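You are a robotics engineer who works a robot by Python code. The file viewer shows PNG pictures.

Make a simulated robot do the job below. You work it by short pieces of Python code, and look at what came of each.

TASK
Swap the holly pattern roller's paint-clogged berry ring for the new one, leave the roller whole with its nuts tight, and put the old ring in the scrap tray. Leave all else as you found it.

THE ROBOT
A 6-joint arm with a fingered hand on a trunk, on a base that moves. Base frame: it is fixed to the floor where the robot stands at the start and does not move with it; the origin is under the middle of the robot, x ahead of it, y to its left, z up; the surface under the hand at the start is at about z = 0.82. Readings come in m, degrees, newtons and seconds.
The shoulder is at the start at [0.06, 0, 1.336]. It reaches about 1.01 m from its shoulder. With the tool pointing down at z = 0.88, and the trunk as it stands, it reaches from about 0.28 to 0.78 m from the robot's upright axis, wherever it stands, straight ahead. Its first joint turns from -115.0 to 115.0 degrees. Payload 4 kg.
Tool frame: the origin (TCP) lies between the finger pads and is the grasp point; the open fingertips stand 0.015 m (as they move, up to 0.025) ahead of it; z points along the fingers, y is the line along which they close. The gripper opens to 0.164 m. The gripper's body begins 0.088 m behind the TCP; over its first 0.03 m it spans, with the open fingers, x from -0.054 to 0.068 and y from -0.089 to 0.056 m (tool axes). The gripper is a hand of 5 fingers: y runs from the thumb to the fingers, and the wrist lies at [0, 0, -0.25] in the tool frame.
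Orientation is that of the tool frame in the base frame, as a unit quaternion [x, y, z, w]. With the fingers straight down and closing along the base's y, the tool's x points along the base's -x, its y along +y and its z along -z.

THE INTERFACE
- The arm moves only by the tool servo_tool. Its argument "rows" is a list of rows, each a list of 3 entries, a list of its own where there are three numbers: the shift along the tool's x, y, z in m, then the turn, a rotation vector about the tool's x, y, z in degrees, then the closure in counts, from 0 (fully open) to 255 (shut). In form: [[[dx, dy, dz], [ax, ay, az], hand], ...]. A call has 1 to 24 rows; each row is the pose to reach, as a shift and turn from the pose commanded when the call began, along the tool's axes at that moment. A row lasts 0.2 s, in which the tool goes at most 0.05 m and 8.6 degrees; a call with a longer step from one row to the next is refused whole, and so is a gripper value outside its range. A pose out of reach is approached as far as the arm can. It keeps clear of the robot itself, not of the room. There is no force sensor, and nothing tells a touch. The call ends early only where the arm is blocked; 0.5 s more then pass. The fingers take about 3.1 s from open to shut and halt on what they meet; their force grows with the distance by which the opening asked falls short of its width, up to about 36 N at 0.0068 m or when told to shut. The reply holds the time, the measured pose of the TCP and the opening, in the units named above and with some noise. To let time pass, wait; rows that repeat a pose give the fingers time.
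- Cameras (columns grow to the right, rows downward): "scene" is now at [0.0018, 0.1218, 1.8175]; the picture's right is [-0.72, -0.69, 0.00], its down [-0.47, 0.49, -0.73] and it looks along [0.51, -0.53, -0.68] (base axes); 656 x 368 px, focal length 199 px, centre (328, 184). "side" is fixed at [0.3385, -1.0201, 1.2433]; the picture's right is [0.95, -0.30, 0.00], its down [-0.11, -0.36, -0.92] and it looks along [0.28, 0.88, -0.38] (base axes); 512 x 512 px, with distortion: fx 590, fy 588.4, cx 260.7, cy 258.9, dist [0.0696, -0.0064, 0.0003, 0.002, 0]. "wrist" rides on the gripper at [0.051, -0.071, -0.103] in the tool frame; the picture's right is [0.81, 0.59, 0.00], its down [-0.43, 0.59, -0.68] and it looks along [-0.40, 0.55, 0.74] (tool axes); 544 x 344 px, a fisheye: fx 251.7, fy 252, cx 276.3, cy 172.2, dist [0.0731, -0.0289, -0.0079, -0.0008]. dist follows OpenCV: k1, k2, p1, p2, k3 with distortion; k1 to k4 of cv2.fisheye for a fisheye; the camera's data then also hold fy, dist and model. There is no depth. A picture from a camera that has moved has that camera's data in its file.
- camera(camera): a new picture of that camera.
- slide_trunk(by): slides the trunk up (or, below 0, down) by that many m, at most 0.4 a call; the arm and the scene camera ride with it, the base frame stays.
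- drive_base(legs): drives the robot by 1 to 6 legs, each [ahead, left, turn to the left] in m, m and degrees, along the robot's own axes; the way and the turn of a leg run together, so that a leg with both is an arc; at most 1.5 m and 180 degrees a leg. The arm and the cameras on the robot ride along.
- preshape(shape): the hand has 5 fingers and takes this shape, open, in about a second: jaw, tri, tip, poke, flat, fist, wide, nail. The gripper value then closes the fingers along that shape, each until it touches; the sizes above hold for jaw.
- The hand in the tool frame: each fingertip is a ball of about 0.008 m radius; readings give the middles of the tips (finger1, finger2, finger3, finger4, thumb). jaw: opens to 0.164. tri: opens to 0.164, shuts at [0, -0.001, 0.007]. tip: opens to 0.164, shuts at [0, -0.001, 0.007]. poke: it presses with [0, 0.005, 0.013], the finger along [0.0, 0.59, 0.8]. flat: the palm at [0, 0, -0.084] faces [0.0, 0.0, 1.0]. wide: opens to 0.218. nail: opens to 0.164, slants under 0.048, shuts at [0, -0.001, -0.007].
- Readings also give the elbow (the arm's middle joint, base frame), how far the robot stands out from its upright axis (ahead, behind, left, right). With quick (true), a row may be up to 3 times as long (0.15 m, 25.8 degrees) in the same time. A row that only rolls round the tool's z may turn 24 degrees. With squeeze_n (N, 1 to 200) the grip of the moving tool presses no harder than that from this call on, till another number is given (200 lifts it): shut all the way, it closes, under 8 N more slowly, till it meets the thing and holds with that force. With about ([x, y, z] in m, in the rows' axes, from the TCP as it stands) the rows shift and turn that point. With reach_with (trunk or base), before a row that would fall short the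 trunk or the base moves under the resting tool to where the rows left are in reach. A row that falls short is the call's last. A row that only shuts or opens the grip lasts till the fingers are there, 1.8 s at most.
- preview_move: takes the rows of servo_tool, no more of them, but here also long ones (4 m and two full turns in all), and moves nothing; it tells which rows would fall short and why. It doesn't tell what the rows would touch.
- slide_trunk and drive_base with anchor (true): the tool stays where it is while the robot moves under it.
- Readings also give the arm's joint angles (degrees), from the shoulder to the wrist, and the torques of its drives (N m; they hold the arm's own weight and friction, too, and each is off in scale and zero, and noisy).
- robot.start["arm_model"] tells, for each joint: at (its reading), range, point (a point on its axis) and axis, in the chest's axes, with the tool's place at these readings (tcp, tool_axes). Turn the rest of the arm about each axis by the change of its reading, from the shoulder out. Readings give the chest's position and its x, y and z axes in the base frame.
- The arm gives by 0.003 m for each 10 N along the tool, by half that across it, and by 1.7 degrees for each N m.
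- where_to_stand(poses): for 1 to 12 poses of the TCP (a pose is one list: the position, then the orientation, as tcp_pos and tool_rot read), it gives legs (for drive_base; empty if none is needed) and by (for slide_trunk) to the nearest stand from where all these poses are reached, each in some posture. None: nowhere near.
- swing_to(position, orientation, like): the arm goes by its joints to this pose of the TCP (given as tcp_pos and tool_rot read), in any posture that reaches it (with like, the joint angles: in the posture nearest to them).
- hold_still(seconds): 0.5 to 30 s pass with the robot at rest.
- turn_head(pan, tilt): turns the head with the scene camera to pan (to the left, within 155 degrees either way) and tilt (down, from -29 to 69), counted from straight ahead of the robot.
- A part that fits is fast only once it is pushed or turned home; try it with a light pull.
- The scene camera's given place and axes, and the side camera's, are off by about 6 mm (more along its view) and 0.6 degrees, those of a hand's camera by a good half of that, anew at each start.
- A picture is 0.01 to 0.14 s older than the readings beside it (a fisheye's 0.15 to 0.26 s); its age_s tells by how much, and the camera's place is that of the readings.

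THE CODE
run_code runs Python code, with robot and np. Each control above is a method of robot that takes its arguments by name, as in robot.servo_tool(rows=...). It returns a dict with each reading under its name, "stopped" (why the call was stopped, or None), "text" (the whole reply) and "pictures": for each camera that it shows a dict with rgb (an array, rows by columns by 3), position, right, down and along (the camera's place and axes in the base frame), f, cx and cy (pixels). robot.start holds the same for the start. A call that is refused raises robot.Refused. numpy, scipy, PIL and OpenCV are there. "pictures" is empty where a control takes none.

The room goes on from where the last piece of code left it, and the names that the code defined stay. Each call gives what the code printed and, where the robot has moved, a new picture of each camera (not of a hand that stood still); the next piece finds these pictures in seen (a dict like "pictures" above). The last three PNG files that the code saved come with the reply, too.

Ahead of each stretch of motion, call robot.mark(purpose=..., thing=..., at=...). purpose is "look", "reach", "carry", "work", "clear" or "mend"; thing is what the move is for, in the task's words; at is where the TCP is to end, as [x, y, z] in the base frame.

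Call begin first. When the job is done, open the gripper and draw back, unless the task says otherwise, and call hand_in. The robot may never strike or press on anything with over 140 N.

Request:
begin()

```text
The code runs in /workdir/runs/start0.
time_s: 0.0
tcp_pos: [0.3564, -0.3384, 1.0787]
tool_rot: [0.0, 1.0, -0.001, -0.002]
opening: 0.1639
shape: jaw
fingertips: [[0.0849, -0.0283, 0.007], [0.0533, 0.0726, 0.0068], [-0.0535, 0.0731, 0.0064], [-0.0856, -0.0277, 0.0071], [-0.0006, -0.0901, 0.0076]]
joint angles: [48.8, 25.2, 0.0, 120.0, 0.0, 34.8, -138.8]
joint torques: [0.99, -16.52, 0.74, -8.73, 0.13, 0.01, -0.32]
elbow: [0.1812, -0.1381, 1.6366]
trunk travel left (down, up): [-0.864, 0.126]
robot x, y, heading: [-0.0026, -0.0006, -0.2]
stands out: [0.453, 0.343, 0.308, 0.437]
chest position: [-0.0001, -0.0007, 1.3359]
chest axes: [[1.0, 0.0, -0.0008], [0.0, 1.0, 0.0005], [0.0008, -0.0005, 1.0]]
head pan, tilt: [-46.1, 42.9]
at 0 s; pictures: scene, wrist, side
```

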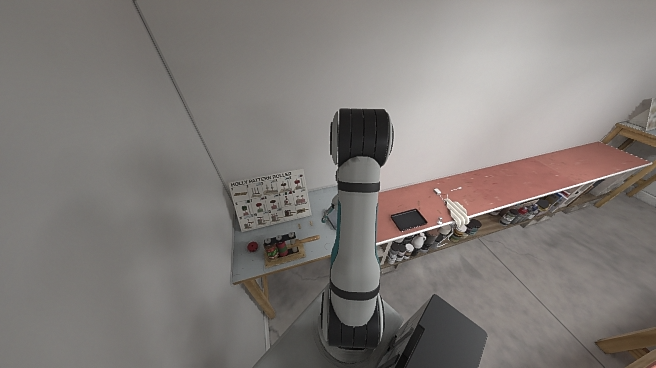

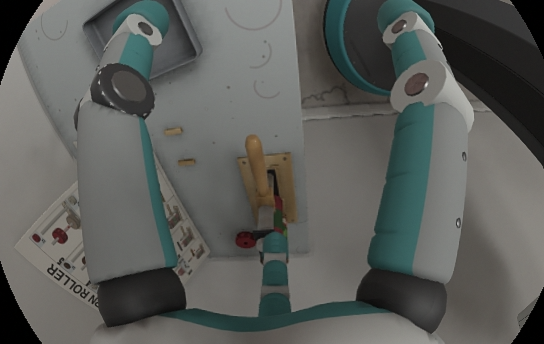

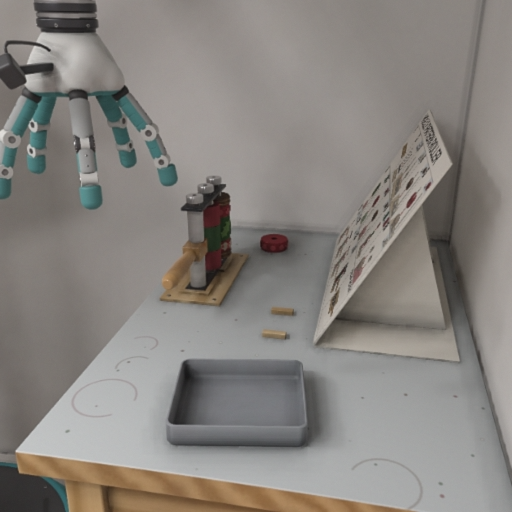

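```python
from PIL import Image
import cv2
print(robot.start.keys())
for k,v in robot.start['pictures'].items():
    print(k,{a:b for a,b in v.items() if a!='rgb'})
print(robot.start['arm_model'])
P=robot.start['pictures']
def crop(pic,box,s,name):
    im=Image.fromarray(pic['rgb'] if isinstance(pic,dict) else pic).crop(box)
    im=im.resize((int(im.width*s),int(im.height*s)),Image.LANCZOS); im.save(name)
crop(P['scene'],(220,155,345,285),8,'a.png')
crop(P['side'],(140,160,320,350),6,'b.png')
crop(P['wrist'],(0,0,544,344),2.5,'c.png')
```

```text
dict_keys(['stopped', 'text', 'time_s', 'tcp_pos', 'tool_rot', 'opening', 'shape', 'fingertips', 'joint angles', 'joint torques', 'elbow', 'trunk travel left (down, up)', 'robot x, y, heading', 'stands out', 'chest position', 'chest axes', 'head pan, tilt', 'pictures', 'arm_model'])
scene {'position': array([1.8000e-03, 1.2180e-01, 1.8175e+00]), 'right': array([-7.208e-01, -6.932e-01,  2.000e-04]), 'down': array([-0.4729,  0.4914, -0.7314]), 'along': array([ 0.5069, -0.5273, -0.682 ]), 'f': 199.4, 'cx': 328.0, 'cy': 184.0, 'age_s': 0.031}
wrist {'position': array([ 0.3046, -0.4092,  1.1814]), 'right': array([-8.091e-01,  5.875e-01,  8.000e-04]), 'down': array([0.4332, 0.5956, 0.6765]), 'along': array([ 0.397 ,  0.5477, -0.7364]), 'f': 251.7, 'cx': 276.3, 'cy': 172.2, 'fy': 252.0, 'dist': array([ 0.0731, -0.0289, -0.0079, -0.0008]), 'model': 'fisheye', 'age_s': 0.231}
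side {'position': array([ 0.3385, -1.0201,  1.2433]), 'right': array([ 0.9543, -0.2989,  0.    ]), 'down': array([-0.1142, -0.3647, -0.9241]), 'along': array([ 0.2762,  0.8819, -0.3822]), 'f': 590.0, 'cx': 260.7, 'cy': 258.9, 'fy': 588.4, 'dist': array([ 0.0696, -0.0064,  0.0003,  0.002 ,  0.    ]), 'model': 'radial', 'age_s': 0.038}
{'at': [48.84, 25.23, 0.0, 119.98, -0.01, 34.8, -138.83], 'range': [[-112.0, 112.0], [-18.0, 155.0], [0.0, 0.0], [2.0, 147.0], [-164.0, 164.0], [-81.0, 81.0], [-172.0, 172.0]], 'point': [[0.059, 0.0006, -0.0996], [0.059, 0.0006, 0.0004], [0.0886, -0.0333, 0.0961], [0.1809, -0.139, 0.303], [0.2506, -0.2187, 0.2191], [0.354, -0.3369, -0.0065], [0.3541, -0.3369, -0.0765]], 'axis': [[0.0008, -0.0005, -1.0], [0.7528, 0.6582, 0.0003], [0.0, 0.0, 0.0], [0.7528, 0.6582, 0.0003], [0.3762, -0.43, -0.8207], [0.7528, 0.6583, 0.0002], [0.0006, -0.0004, -1.0]], 'slides': [False, False, False, False, False, False, False], 'tcp': [0.3542, -0.337, -0.2565], 'tool_axes': [[-1.0, -0.0001, -0.0006], [0.0, 1.0, -0.0004], [0.0006, -0.0004, -1.0]]}
at 0 s; pictures: a.png, b.png, c.png
```

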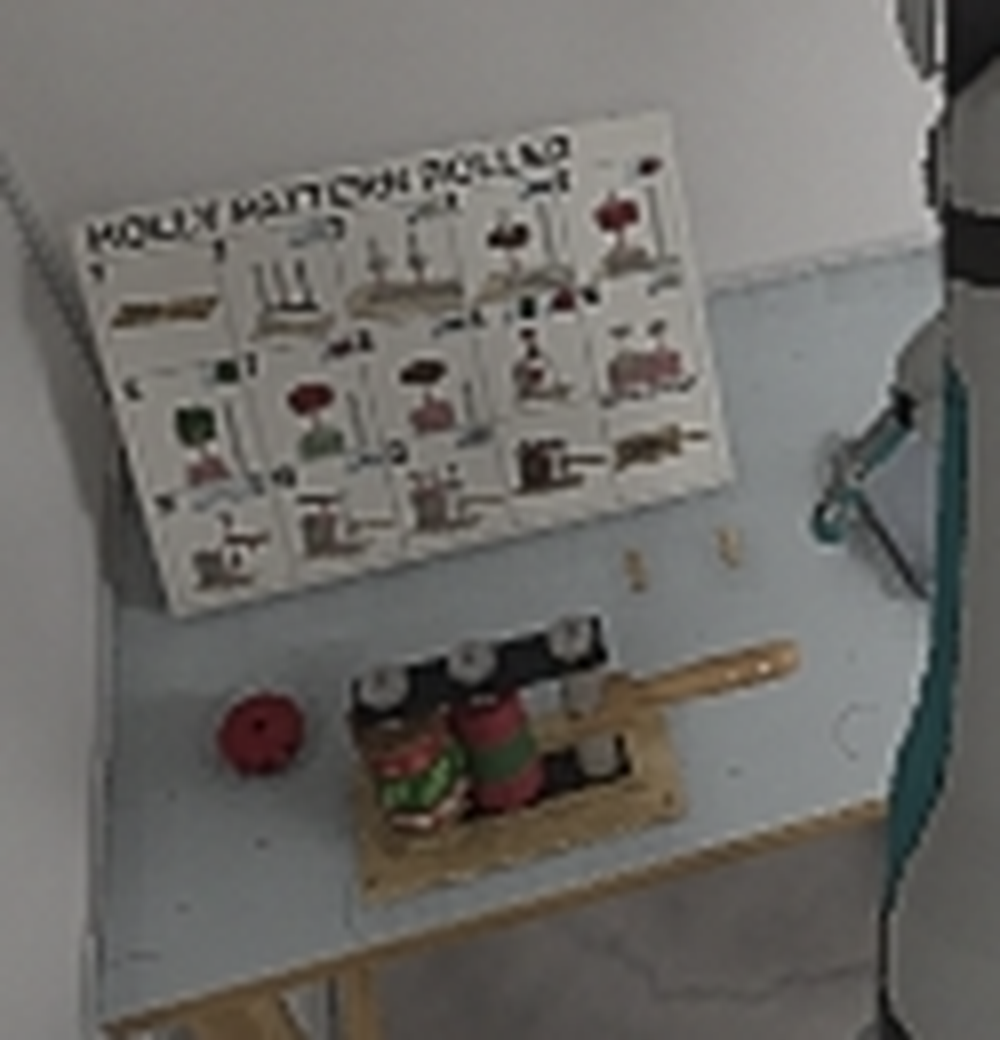

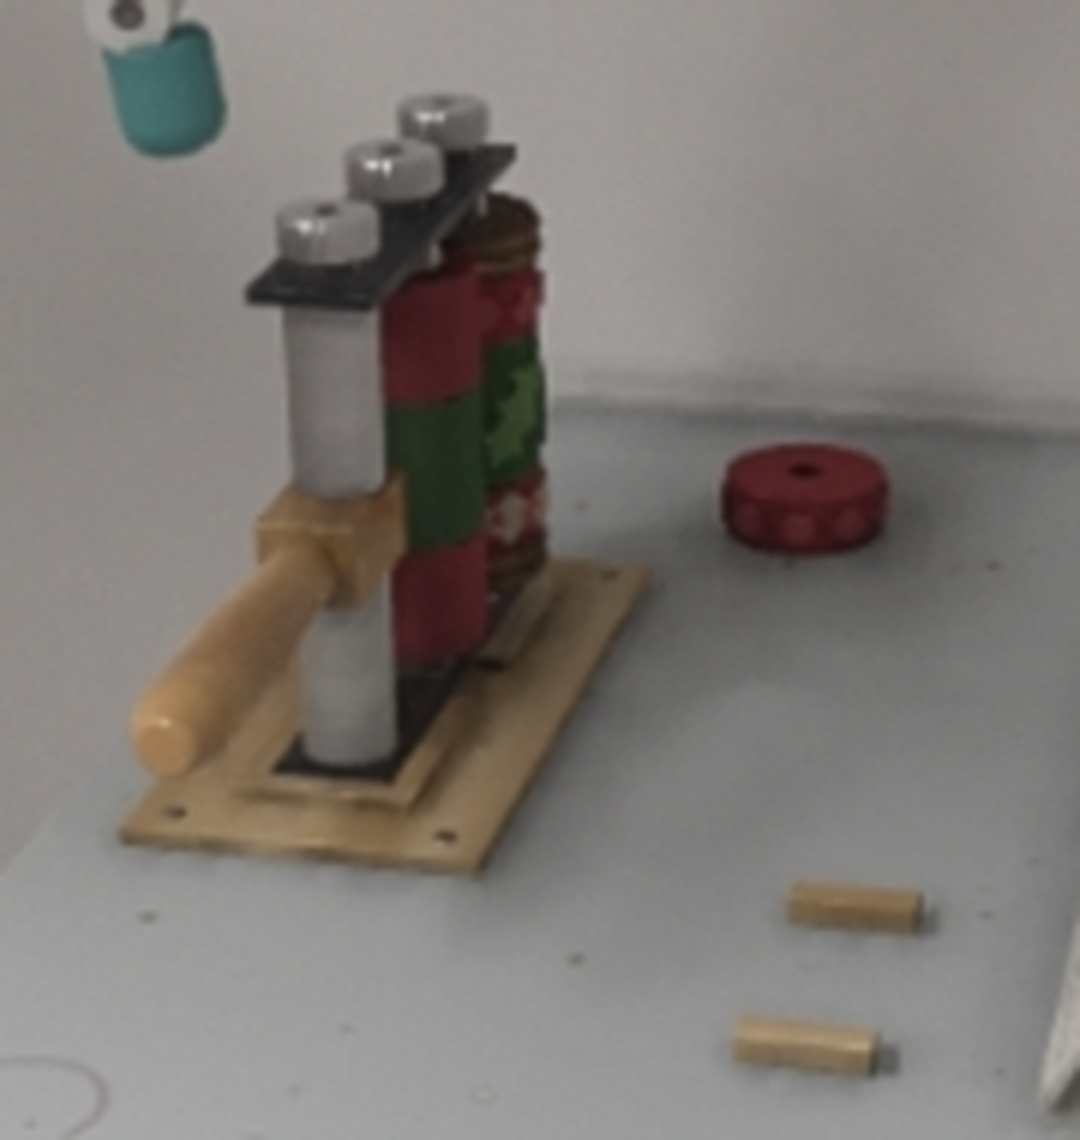

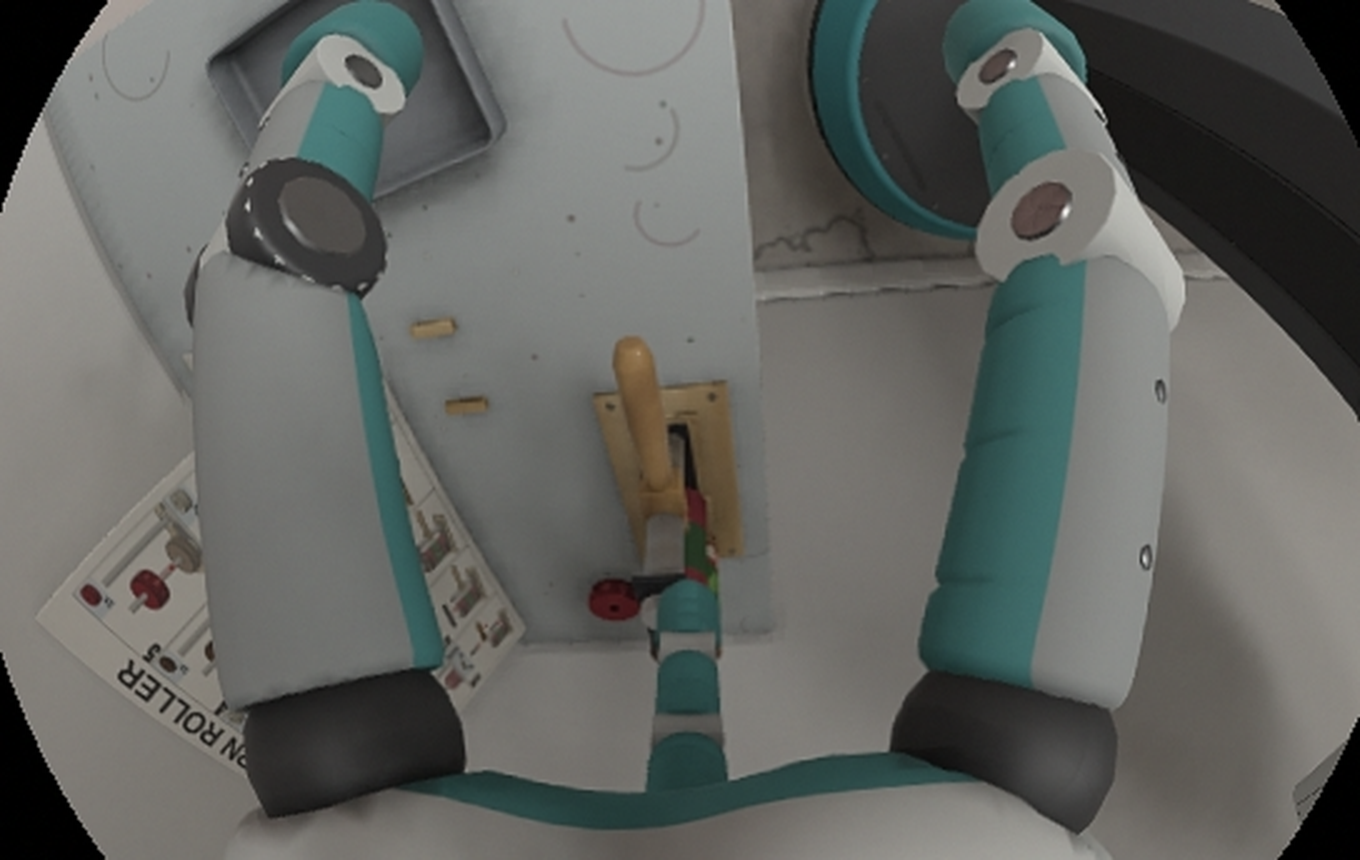

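```python
from scipy.spatial.transform import Rotation as Rot
from scipy.optimize import least_squares
def grab(cam,n=1):
    ims=[];p=None
    for i in range(n):
        r=robot.camera(camera=cam); p=r['pictures'][cam]; ims.append(p['rgb'].astype(np.float32))
    p=dict(p); p['rgb']=np.clip(np.mean(ims,0)+.5,0,255).astype(np.uint8); p['avg']=np.mean(ims,0)
    return p
def camR(p): return np.array([p['right'],p['down'],p['along']],float)
def proj(p,X):
    X=np.atleast_2d(np.array(X,float)); c=(X-np.array(p['position']))@camR(p).T
    fx=p['f'];fy=p.get('fy',fx);m=p.get('model')
    if m=='fisheye':
        r=np.hypot(c[:,0],c[:,1]);th=np.arctan2(r,c[:,2]);k=p['dist']
        td=th*(1+k[0]*th**2+k[1]*th**4+k[2]*th**6+k[3]*th**8)
        x=c[:,0]/np.maximum(r,1e-12)*td;y=c[:,1]/np.maximum(r,1e-12)*td
    else:
        x=c[:,0]/c[:,2];y=c[:,1]/c[:,2]
        if m=='radial':
            k1,k2,p1,p2,k3=p['dist'];r2=x*x+y*y;g=1+k1*r2+k2*r2**2+k3*r2**3
            x,y=x*g+2*p1*x*y+p2*(r2+2*x*x),y*g+p1*(r2+2*y*y)+2*p2*x*y
    return np.stack([fx*x+p['cx'],fy*y+p['cy']],1)
def ray(p,uv):
    fx=p['f'];fy=p.get('fy',fx);m=p.get('model')
    x=(uv[0]-p['cx'])/fx;y=(uv[1]-p['cy'])/fy
    if m=='fisheye':
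        td=np.hypot(x,y);k=p['dist'];th=td
        for i in range(30):
            f=th*(1+k[0]*th**2+k[1]*th**4+k[2]*th**6+k[3]*th**8)-td
            df=1+3*k[0]*th**2+5*k[1]*th**4+7*k[2]*th**6+9*k[3]*th**8
            th-=f/df
        d=np.array([x/max(td,1e-12)*np.sin(th),y/max(td,1e-12)*np.sin(th),np.cos(th)])
    else:
        if m=='radial':
            k1,k2,p1,p2,k3=p['dist'];x0,y0=x,y
            for i in range(30):
                r2=x*x+y*y;g=1+k1*r2+k2*r2**2+k3*r2**3
                x,y=(x0-2*p1*x*y-p2*(r2+2*x*x))/g,(y0-p1*(r2+2*y*y)-2*p2*x*y)/g
        d=np.array([x,y,1.]);d/=np.linalg.norm(d)
    d=camR(p).T@d
    return np.array(p['position'],float),d/np.linalg.norm(d)
def onz(p,uv,z):
    o,d=ray(p,uv);return o+d*(z-o[2])/d[2]
def tri(obs):
    A=np.zeros((3,3));b=np.zeros(3)
    for p,uv in obs:
        o,d=ray(p,uv);M=np.eye(3)-np.outer(d,d);A+=M;b+=M@o
    X=np.linalg.solve(A,b)
    return X,[np.round(proj(p,X)[0]-np.array(uv),1) for p,uv in obs]
from PIL import ImageDraw
def zoom(p,box,s,name,pts=None,grid=10,gain=1.0,gamma=1.0,lines=None):
    a=p.get('avg',p['rgb']).astype(np.float32)
    a=np.clip(255*(np.clip(a*gain,0,255)/255)**gamma,0,255).astype(np.uint8)
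    x0,y0,x1,y1=box
    im=Image.fromarray(a).crop(box).resize((int((x1-x0)*s),int((y1-y0)*s)),Image.BICUBIC)
    d=ImageDraw.Draw(im)
    T=lambda u,v:((u-x0+.5)*s,(v-y0+.5)*s)
    if grid:
        for u in range((x0//grid+1)*grid,x1,grid):
            X=T(u,0)[0];d.line([X,0,X,8],fill=(255,255,0));d.text((X+2,8),str(u),fill=(255,255,0))
        for v in range((y0//grid+1)*grid,y1,grid):
            Y=T(0,v)[1];d.line([0,Y,8,Y],fill=(255,255,0));d.text((10,Y-5),str(v),fill=(255,255,0))
    if pts is not None:
        for u,v in pts:
            X,Y=T(u,v);d.ellipse([X-2,Y-2,X+2,Y+2],fill=(0,255,255))
    if lines is not None:
        for L in lines:
            d.line([T(u,v) for u,v in L],fill=(0,255,255),width=1)
    im.save(name);return im
np.set_printoptions(precision=4,suppress=True,linewidth=150)
t0=robot.camera(camera='side')['time_s']
S0=grab('side',12);C0=grab('scene',12);W0=grab('wrist',6)
print(t0,robot.camera(camera='side')['time_s'])
zoom(S0,(170,165,260,305),9,'a.png',gain=1.3,gamma=.8)
zoom(C0,(225,160,325,275),10,'b.png',gain=1.3)
zoom(S0,(305,105,460,355),5,'c.png',gain=1.3)
```

```text
Traceback (most recent call last):
  File "code2", line 72, in <module>
    t0=robot.camera(camera='side')['time_s']
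       ~~~~~~~~~~~~~~~~~~~~~~~~~~~^^^^^^^^^^
KeyError: 'time_s'
at 0 s; pictures: none, as the robot has not moved
```

```python
print(robot.camera(camera='side').keys())
S0=grab('side',12);C0=grab('scene',12);W0=grab('wrist',6)
print(robot.camera(camera='side')['text'])
zoom(S0,(170,165,260,305),9,'a.png',gain=1.3,gamma=.8)
zoom(C0,(225,160,325,275),10,'b.png',gain=1.3)
zoom(S0,(305,105,460,355),5,'c.png',gain=1.3)
```

```text
dict_keys(['stopped', 'text', 'taken', 'pictures'])
taken
at 0 s; pictures: a.png, b.png, c.png
```

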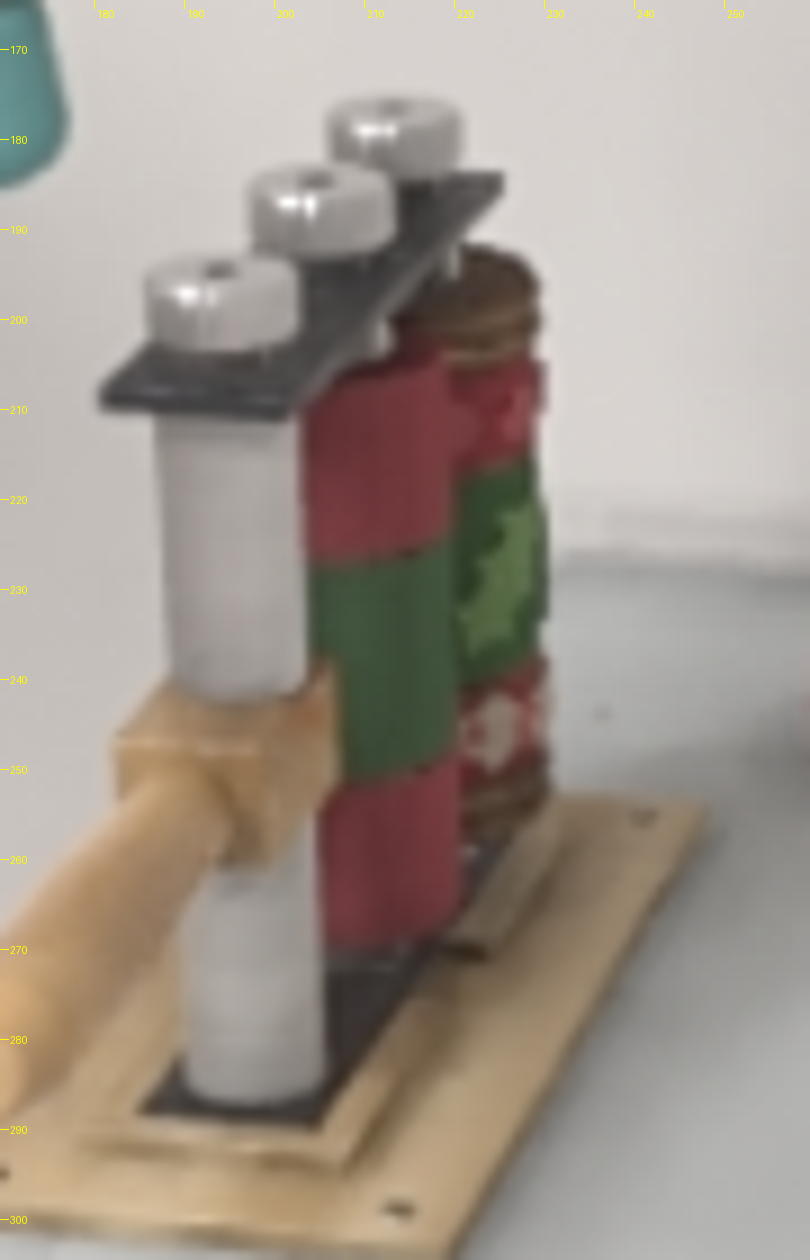

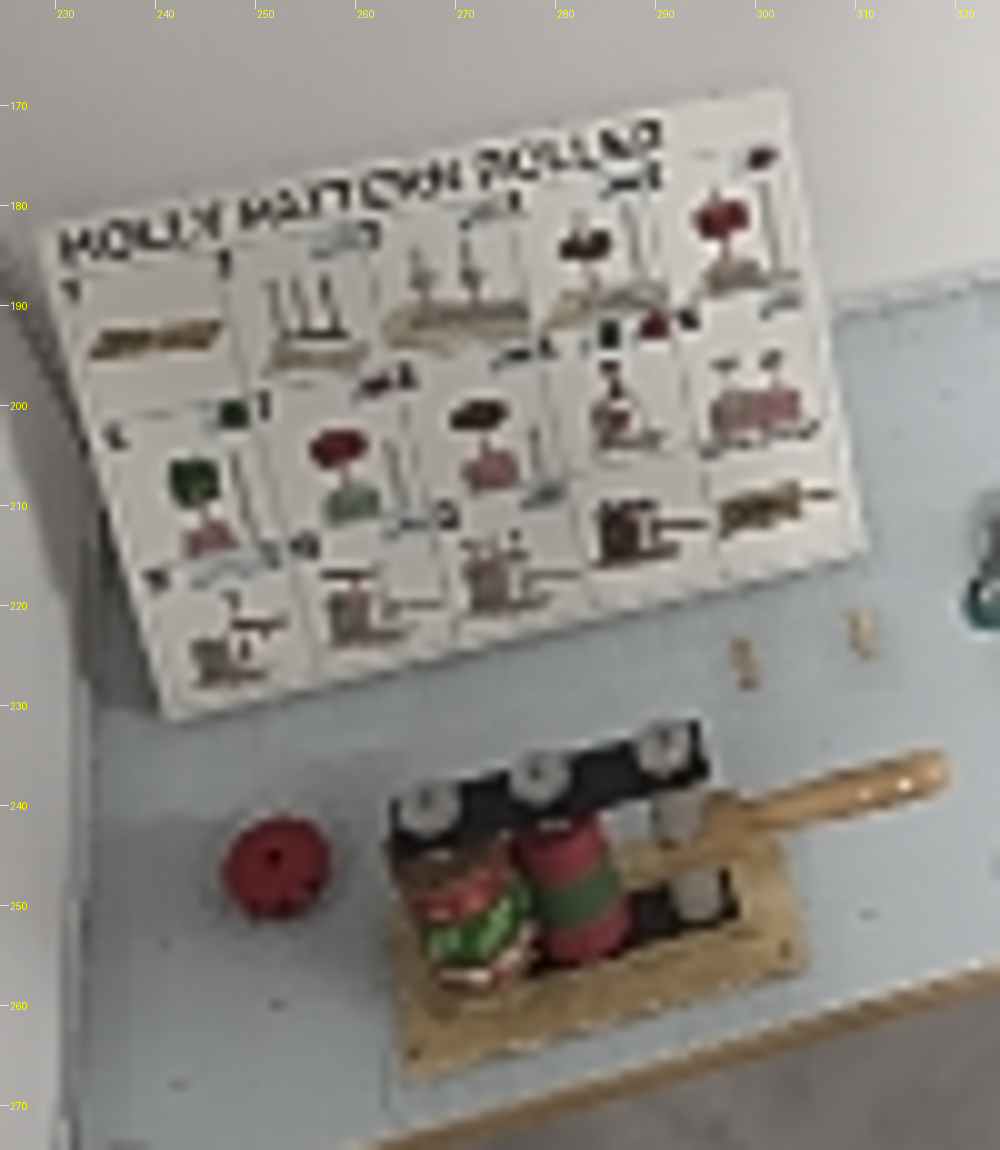

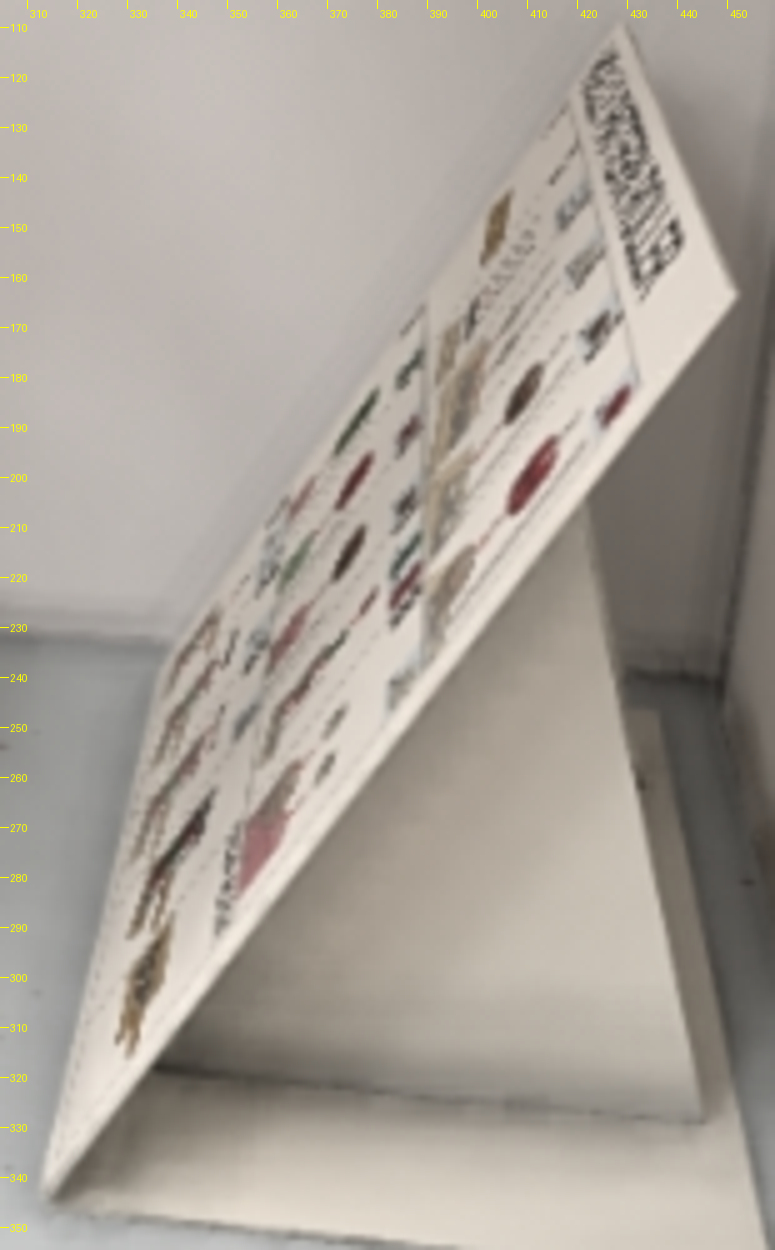

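```python
for n,a,b in [('nutA(handle)',(194.2,194.5),(290.7,233.8)),('nutB',(204.8,184.5),(278.2,236.8)),('nutC',(213.5,176.5),(267.2,239.7)),
  ('newring',(273.8,238.2),(251.9,245.2)),('dowel1',(282.3,310.7),(298.8,225.6)),('dowel2',(274,333.7),(310.7,222.6)),
  ('screwNL',(169,295),(302.8,254)),('cardNB',(313.5,344),(311,214.3)),('cardNT',(451.8,163.3),(303,168.5)),('cardFT',(428.5,109),(228,182)),('cardFB',(337,233),(241,231.6)),('handle end',(167.5,283),(318.5,236.3))]:
    print(n,*tri([(S0,a),(C0,b)]))
zoom(S0,(150,220,310,350),7,'a.png',gain=1.3,gamma=.8)
zoom(W0,(150,110,320,270),7,'b.png',gain=1.3)
zoom(S0,(0,330,512,512),2.5,'c.png',gain=1.3,grid=20)
```

```text
nutA(handle) [ 0.5053 -0.1427  0.9853] [array([ 0.2, -0.1]), array([0.1, 0.1])]
nutB [ 0.534  -0.0908  0.9858] [array([ 0.5, -0.4]), array([0.1, 0.2])]
nutC [ 0.5588 -0.0457  0.986 ] [array([ 0.3, -0.2]), array([0.1, 0.1])]
newring [0.6861 0.0014 0.8416] [array([ 0.4, -0.3]), array([0.1, 0.2])]
dowel1 [ 0.6114 -0.2623  0.8252] [array([ 0.6, -0.4]), array([0.1, 0.1])]
dowel2 [ 0.5764 -0.3261  0.8255] [array([ 0.5, -0.4]), array([0.1, 0.1])]
screwNL [ 0.4552 -0.1599  0.8275] [array([ 1.1, -0.6]), array([0.3, 0.3])]
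cardNB [ 0.6198 -0.3694  0.8264] [array([ 1.2, -0.9]), array([0.2, 0.3])]
cardNT [ 0.7487 -0.4417  1.0826] [array([-0.8,  0.8]), array([-0.1, -0.2])]
cardFT [ 0.9464 -0.0778  1.0861] [array([ 0.4, -0.5]), array([0.1, 0.2])]
cardFB [ 0.8158 -0.0017  0.8371] [array([-0.9,  0.8]), array([-0.2, -0.4])]
handle end [ 0.44   -0.2633  0.8962] [array([ 0.9, -0.5]), array([0.2, 0.2])]
at 0 s; pictures: a.png, b.png, c.png
```

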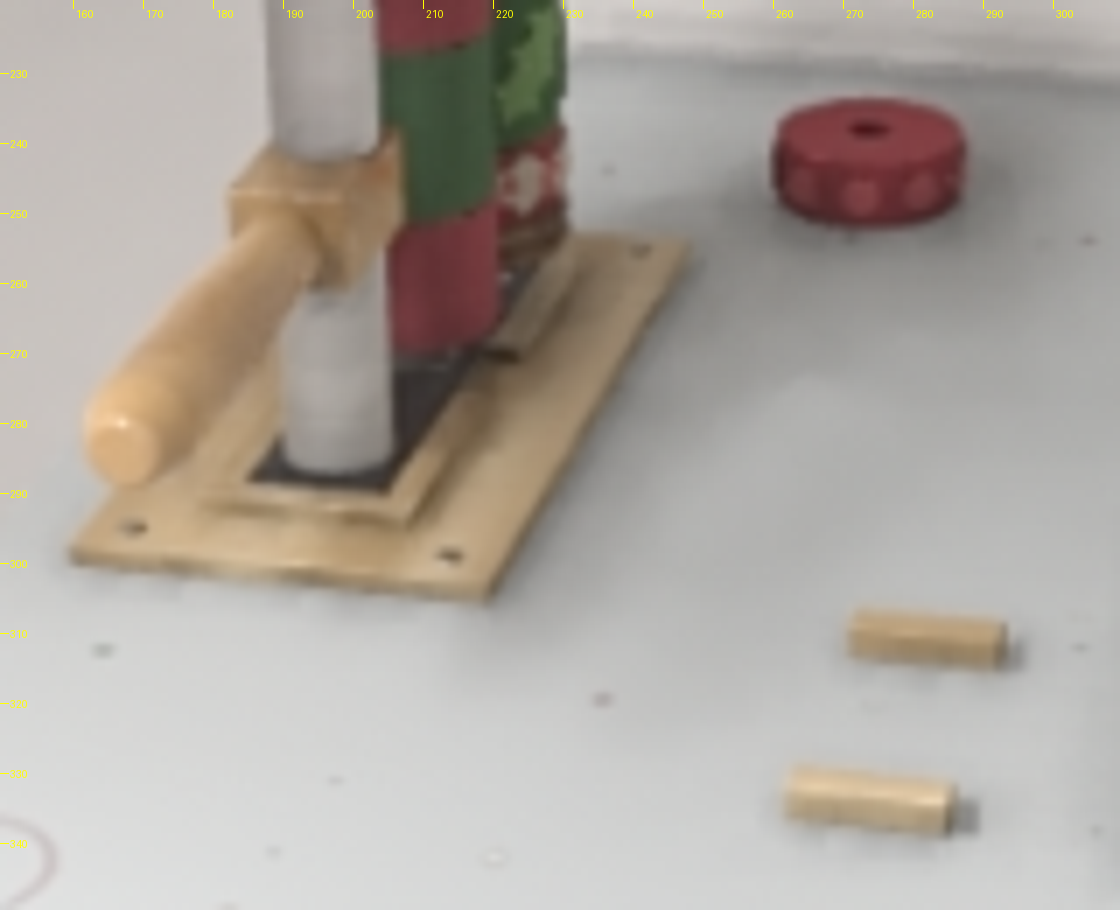

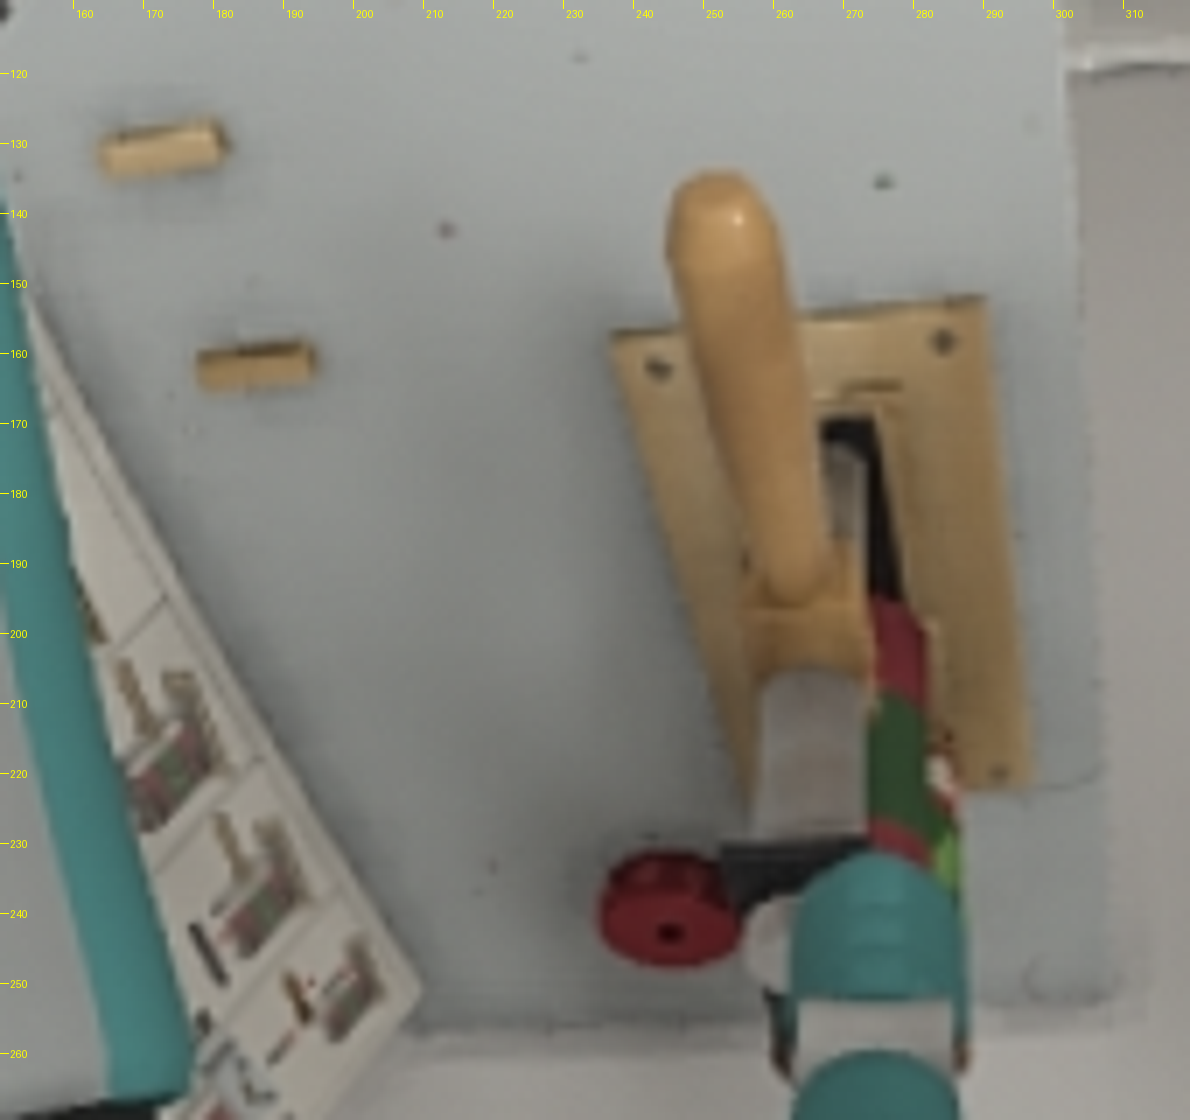

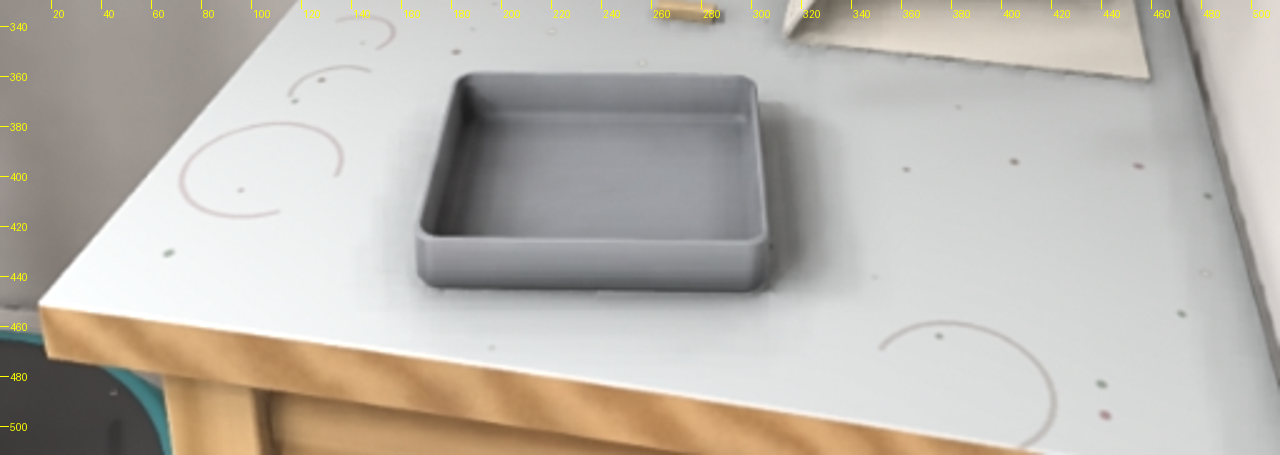

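```python
A=np.array([0.5053,-0.1427]);B=np.array([0.534,-0.0908]);C=np.array([0.5588,-0.0457])
U=(C-A)/np.linalg.norm(C-A);V=np.array([U[1],-U[0]]);print(U,V,np.degrees(np.arctan2(U[1],U[0])))
def oncyl(p,uv,c,r):
    o,d=ray(p,uv);q=o[:2]-c;a=d[:2]@d[:2];b=2*q@d[:2];cc=q@q-r*r;D=b*b-4*a*cc
    t=(-b-np.sqrt(max(D,0)))/(2*a);return o+t*d,D>0
for n,uv in [('border top',(224,199)),('border/berry',(224,205.5)),('berry/leaf',(224,217)),('leaf/berry',(224,239.5)),('berry/border',(224,251.5)),('border bot',(224,257.5))]:
    print(n,oncyl(S0,uv,C,0.025))
for n,uv in [('ink top',(210,205)),('r/g',(210,227)),('g/r',(210,251)),('bot',(210,270))]:
    print(n,oncyl(S0,uv,B,0.024))
for n,uv in [('nut top',(194.2,197.5)),('nut bot',(194.2,203.5)),('sl bot',(195.5,242.5)),('bot',(197.5,287))]:
    print(n,oncyl(S0,uv,A,0.013))
def circ(c,r,z,n=48):
    t=np.linspace(0,2*np.pi,n);return np.stack([c[0]+r*np.cos(t),c[1]+r*np.sin(t),np.full(n,z)],1)
L=[proj(S0,circ(C,.025,z)) for z in (0.849,0.867,0.9,0.93)]+[proj(S0,circ(c,.013,.9855)) for c in (A,B,C)]+[proj(S0,circ(B,.024,.95))]+[proj(S0,circ((.6861,.0014),.025,z)) for z in (.8416,.822)]
zoom(S0,(170,165,300,305),8,'a.png',gain=1.3,gamma=.8,lines=L)
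def uv_(X): return np.array([(np.array(X[:2])-C)@U,(np.array(X[:2])-C)@V])
for n,px in [('tray FL',(182,360)),('tray FR',(302,361)),('tray NR',(307,425)),('tray NL',(167,423))]:
    X=onz(S0,px,0.845);print(n,X,uv_(X))
for n,px in [('table NL',(15,451)),('edge',(115,333)),('far',(260,228)),('back',(480,360))]:
    X=onz(S0,px,0.82);print(n,X,uv_(X))
for X in [(0.6861,0.0014),(0.6114,-0.2623),(0.5764,-0.3261),(0.6198,-0.3694),(0.8158,-0.0017),(0.7487,-0.4417),(0.44,-0.2633),(0,0)]:print(X,uv_(X))
```

```text
[0.483  0.8756] [ 0.8756 -0.483 ] 61.1212263250978
border top (array([ 0.5706, -0.0678,  0.9506]), np.True_)
border/berry (array([ 0.5702, -0.0679,  0.939 ]), np.True_)
berry/leaf (array([ 0.5696, -0.0682,  0.9182]), np.True_)
leaf/berry (array([ 0.5685, -0.0687,  0.8766]), np.True_)
berry/border (array([ 0.5679, -0.069 ,  0.8539]), np.True_)
border bot (array([ 0.5676, -0.0691,  0.8424]), np.True_)
ink top (array([ 0.5354, -0.1148,  0.957 ]), np.True_)
r/g (array([ 0.5341, -0.1148,  0.9191]), np.True_)
g/r (array([ 0.5327, -0.1148,  0.8764]), np.True_)
bot (array([ 0.5315, -0.1147,  0.8416]), np.True_)
nut top (array([ 0.5023, -0.1553,  0.9841]), np.True_)
nut bot (array([ 0.5019, -0.1552,  0.9745]), np.True_)
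sl bot (array([ 0.5012, -0.155 ,  0.91  ]), np.True_)
bot (array([ 0.5011, -0.155 ,  0.8319]), np.True_)
tray FL [ 0.434 -0.387  0.845] [-0.3591  0.0555]
tray FR [ 0.5758 -0.4338  0.845 ] [-0.3316  0.2023]
tray NR [ 0.5362 -0.5504  0.845 ] [-0.4529  0.224 ]
tray NL [ 0.397  -0.5033  0.845 ] [-0.4788  0.0794]
table NL [ 0.2439 -0.4667  0.82  ] [-0.5208 -0.0724]
edge [ 0.3615 -0.2469  0.82  ] [-0.2715 -0.0756]
far [0.695  0.1234 0.82  ] [0.2139 0.0376]
back [ 0.8151 -0.4621  0.82  ] [-0.2408  0.4255]
(0.6861, 0.0014) [0.1027 0.0887]
(0.6114, -0.2623) [-0.1643  0.1507]
(0.5764, -0.3261) [-0.237   0.1508]
(0.6198, -0.3694) [-0.254   0.2097]
(0.8158, -0.0017) [0.1626 0.2038]
(0.7487, -0.4417) [-0.255   0.3575]
(0.44, -0.2633) [-0.2479  0.0011]
(0, 0) [-0.2299 -0.5114]
at 0 s; pictures: a.png
```

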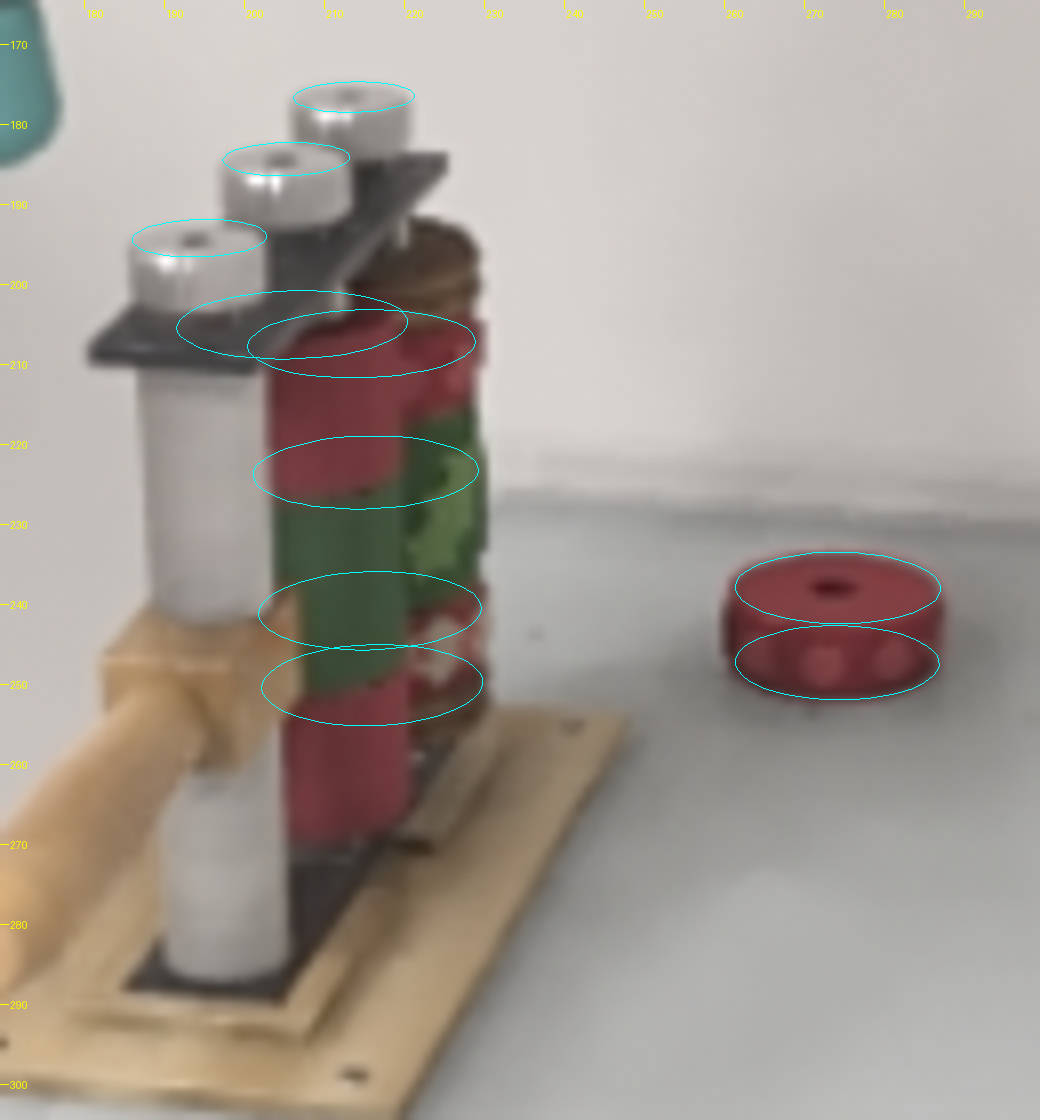

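```python
st=robot.start
def pose(r): return np.array(r['tcp_pos'],float),Rot.from_quat(r['tool_rot'])
def tipsW(r):
    p,R=pose(r);return p+R.apply(np.array(r['fingertips']))
def sph(p,X,r):
    o=np.array(p['position']);d=(X-o)/np.linalg.norm(X-o);a=np.cross(d,[0.1,0.2,1]);a/=np.linalg.norm(a);b=np.cross(d,a)
    t=np.linspace(0,2*np.pi,40);return proj(p,X+r*(np.outer(np.cos(t),a)+np.outer(np.sin(t),b)))
T=tipsW(st);p,R=pose(st)
L=[sph(S0,X,.008) for X in T]+[proj(S0,circ(p[:2],.054,p[2]+.084))]
zoom(S0,(0,0,190,220),6,'a.png',gain=1.2,lines=L)
zoom(W0,(0,0,544,344),2.5,'b.png',gain=1.2,lines=[sph(W0,X,.008) for X in T],grid=20)
zoom(C0,(200,100,480,340),4.5,'c.png',gain=1.2,lines=[sph(C0,X,.008) for X in T],grid=20)
```

```text
at 0 s; pictures: a.png, b.png, c.png
```

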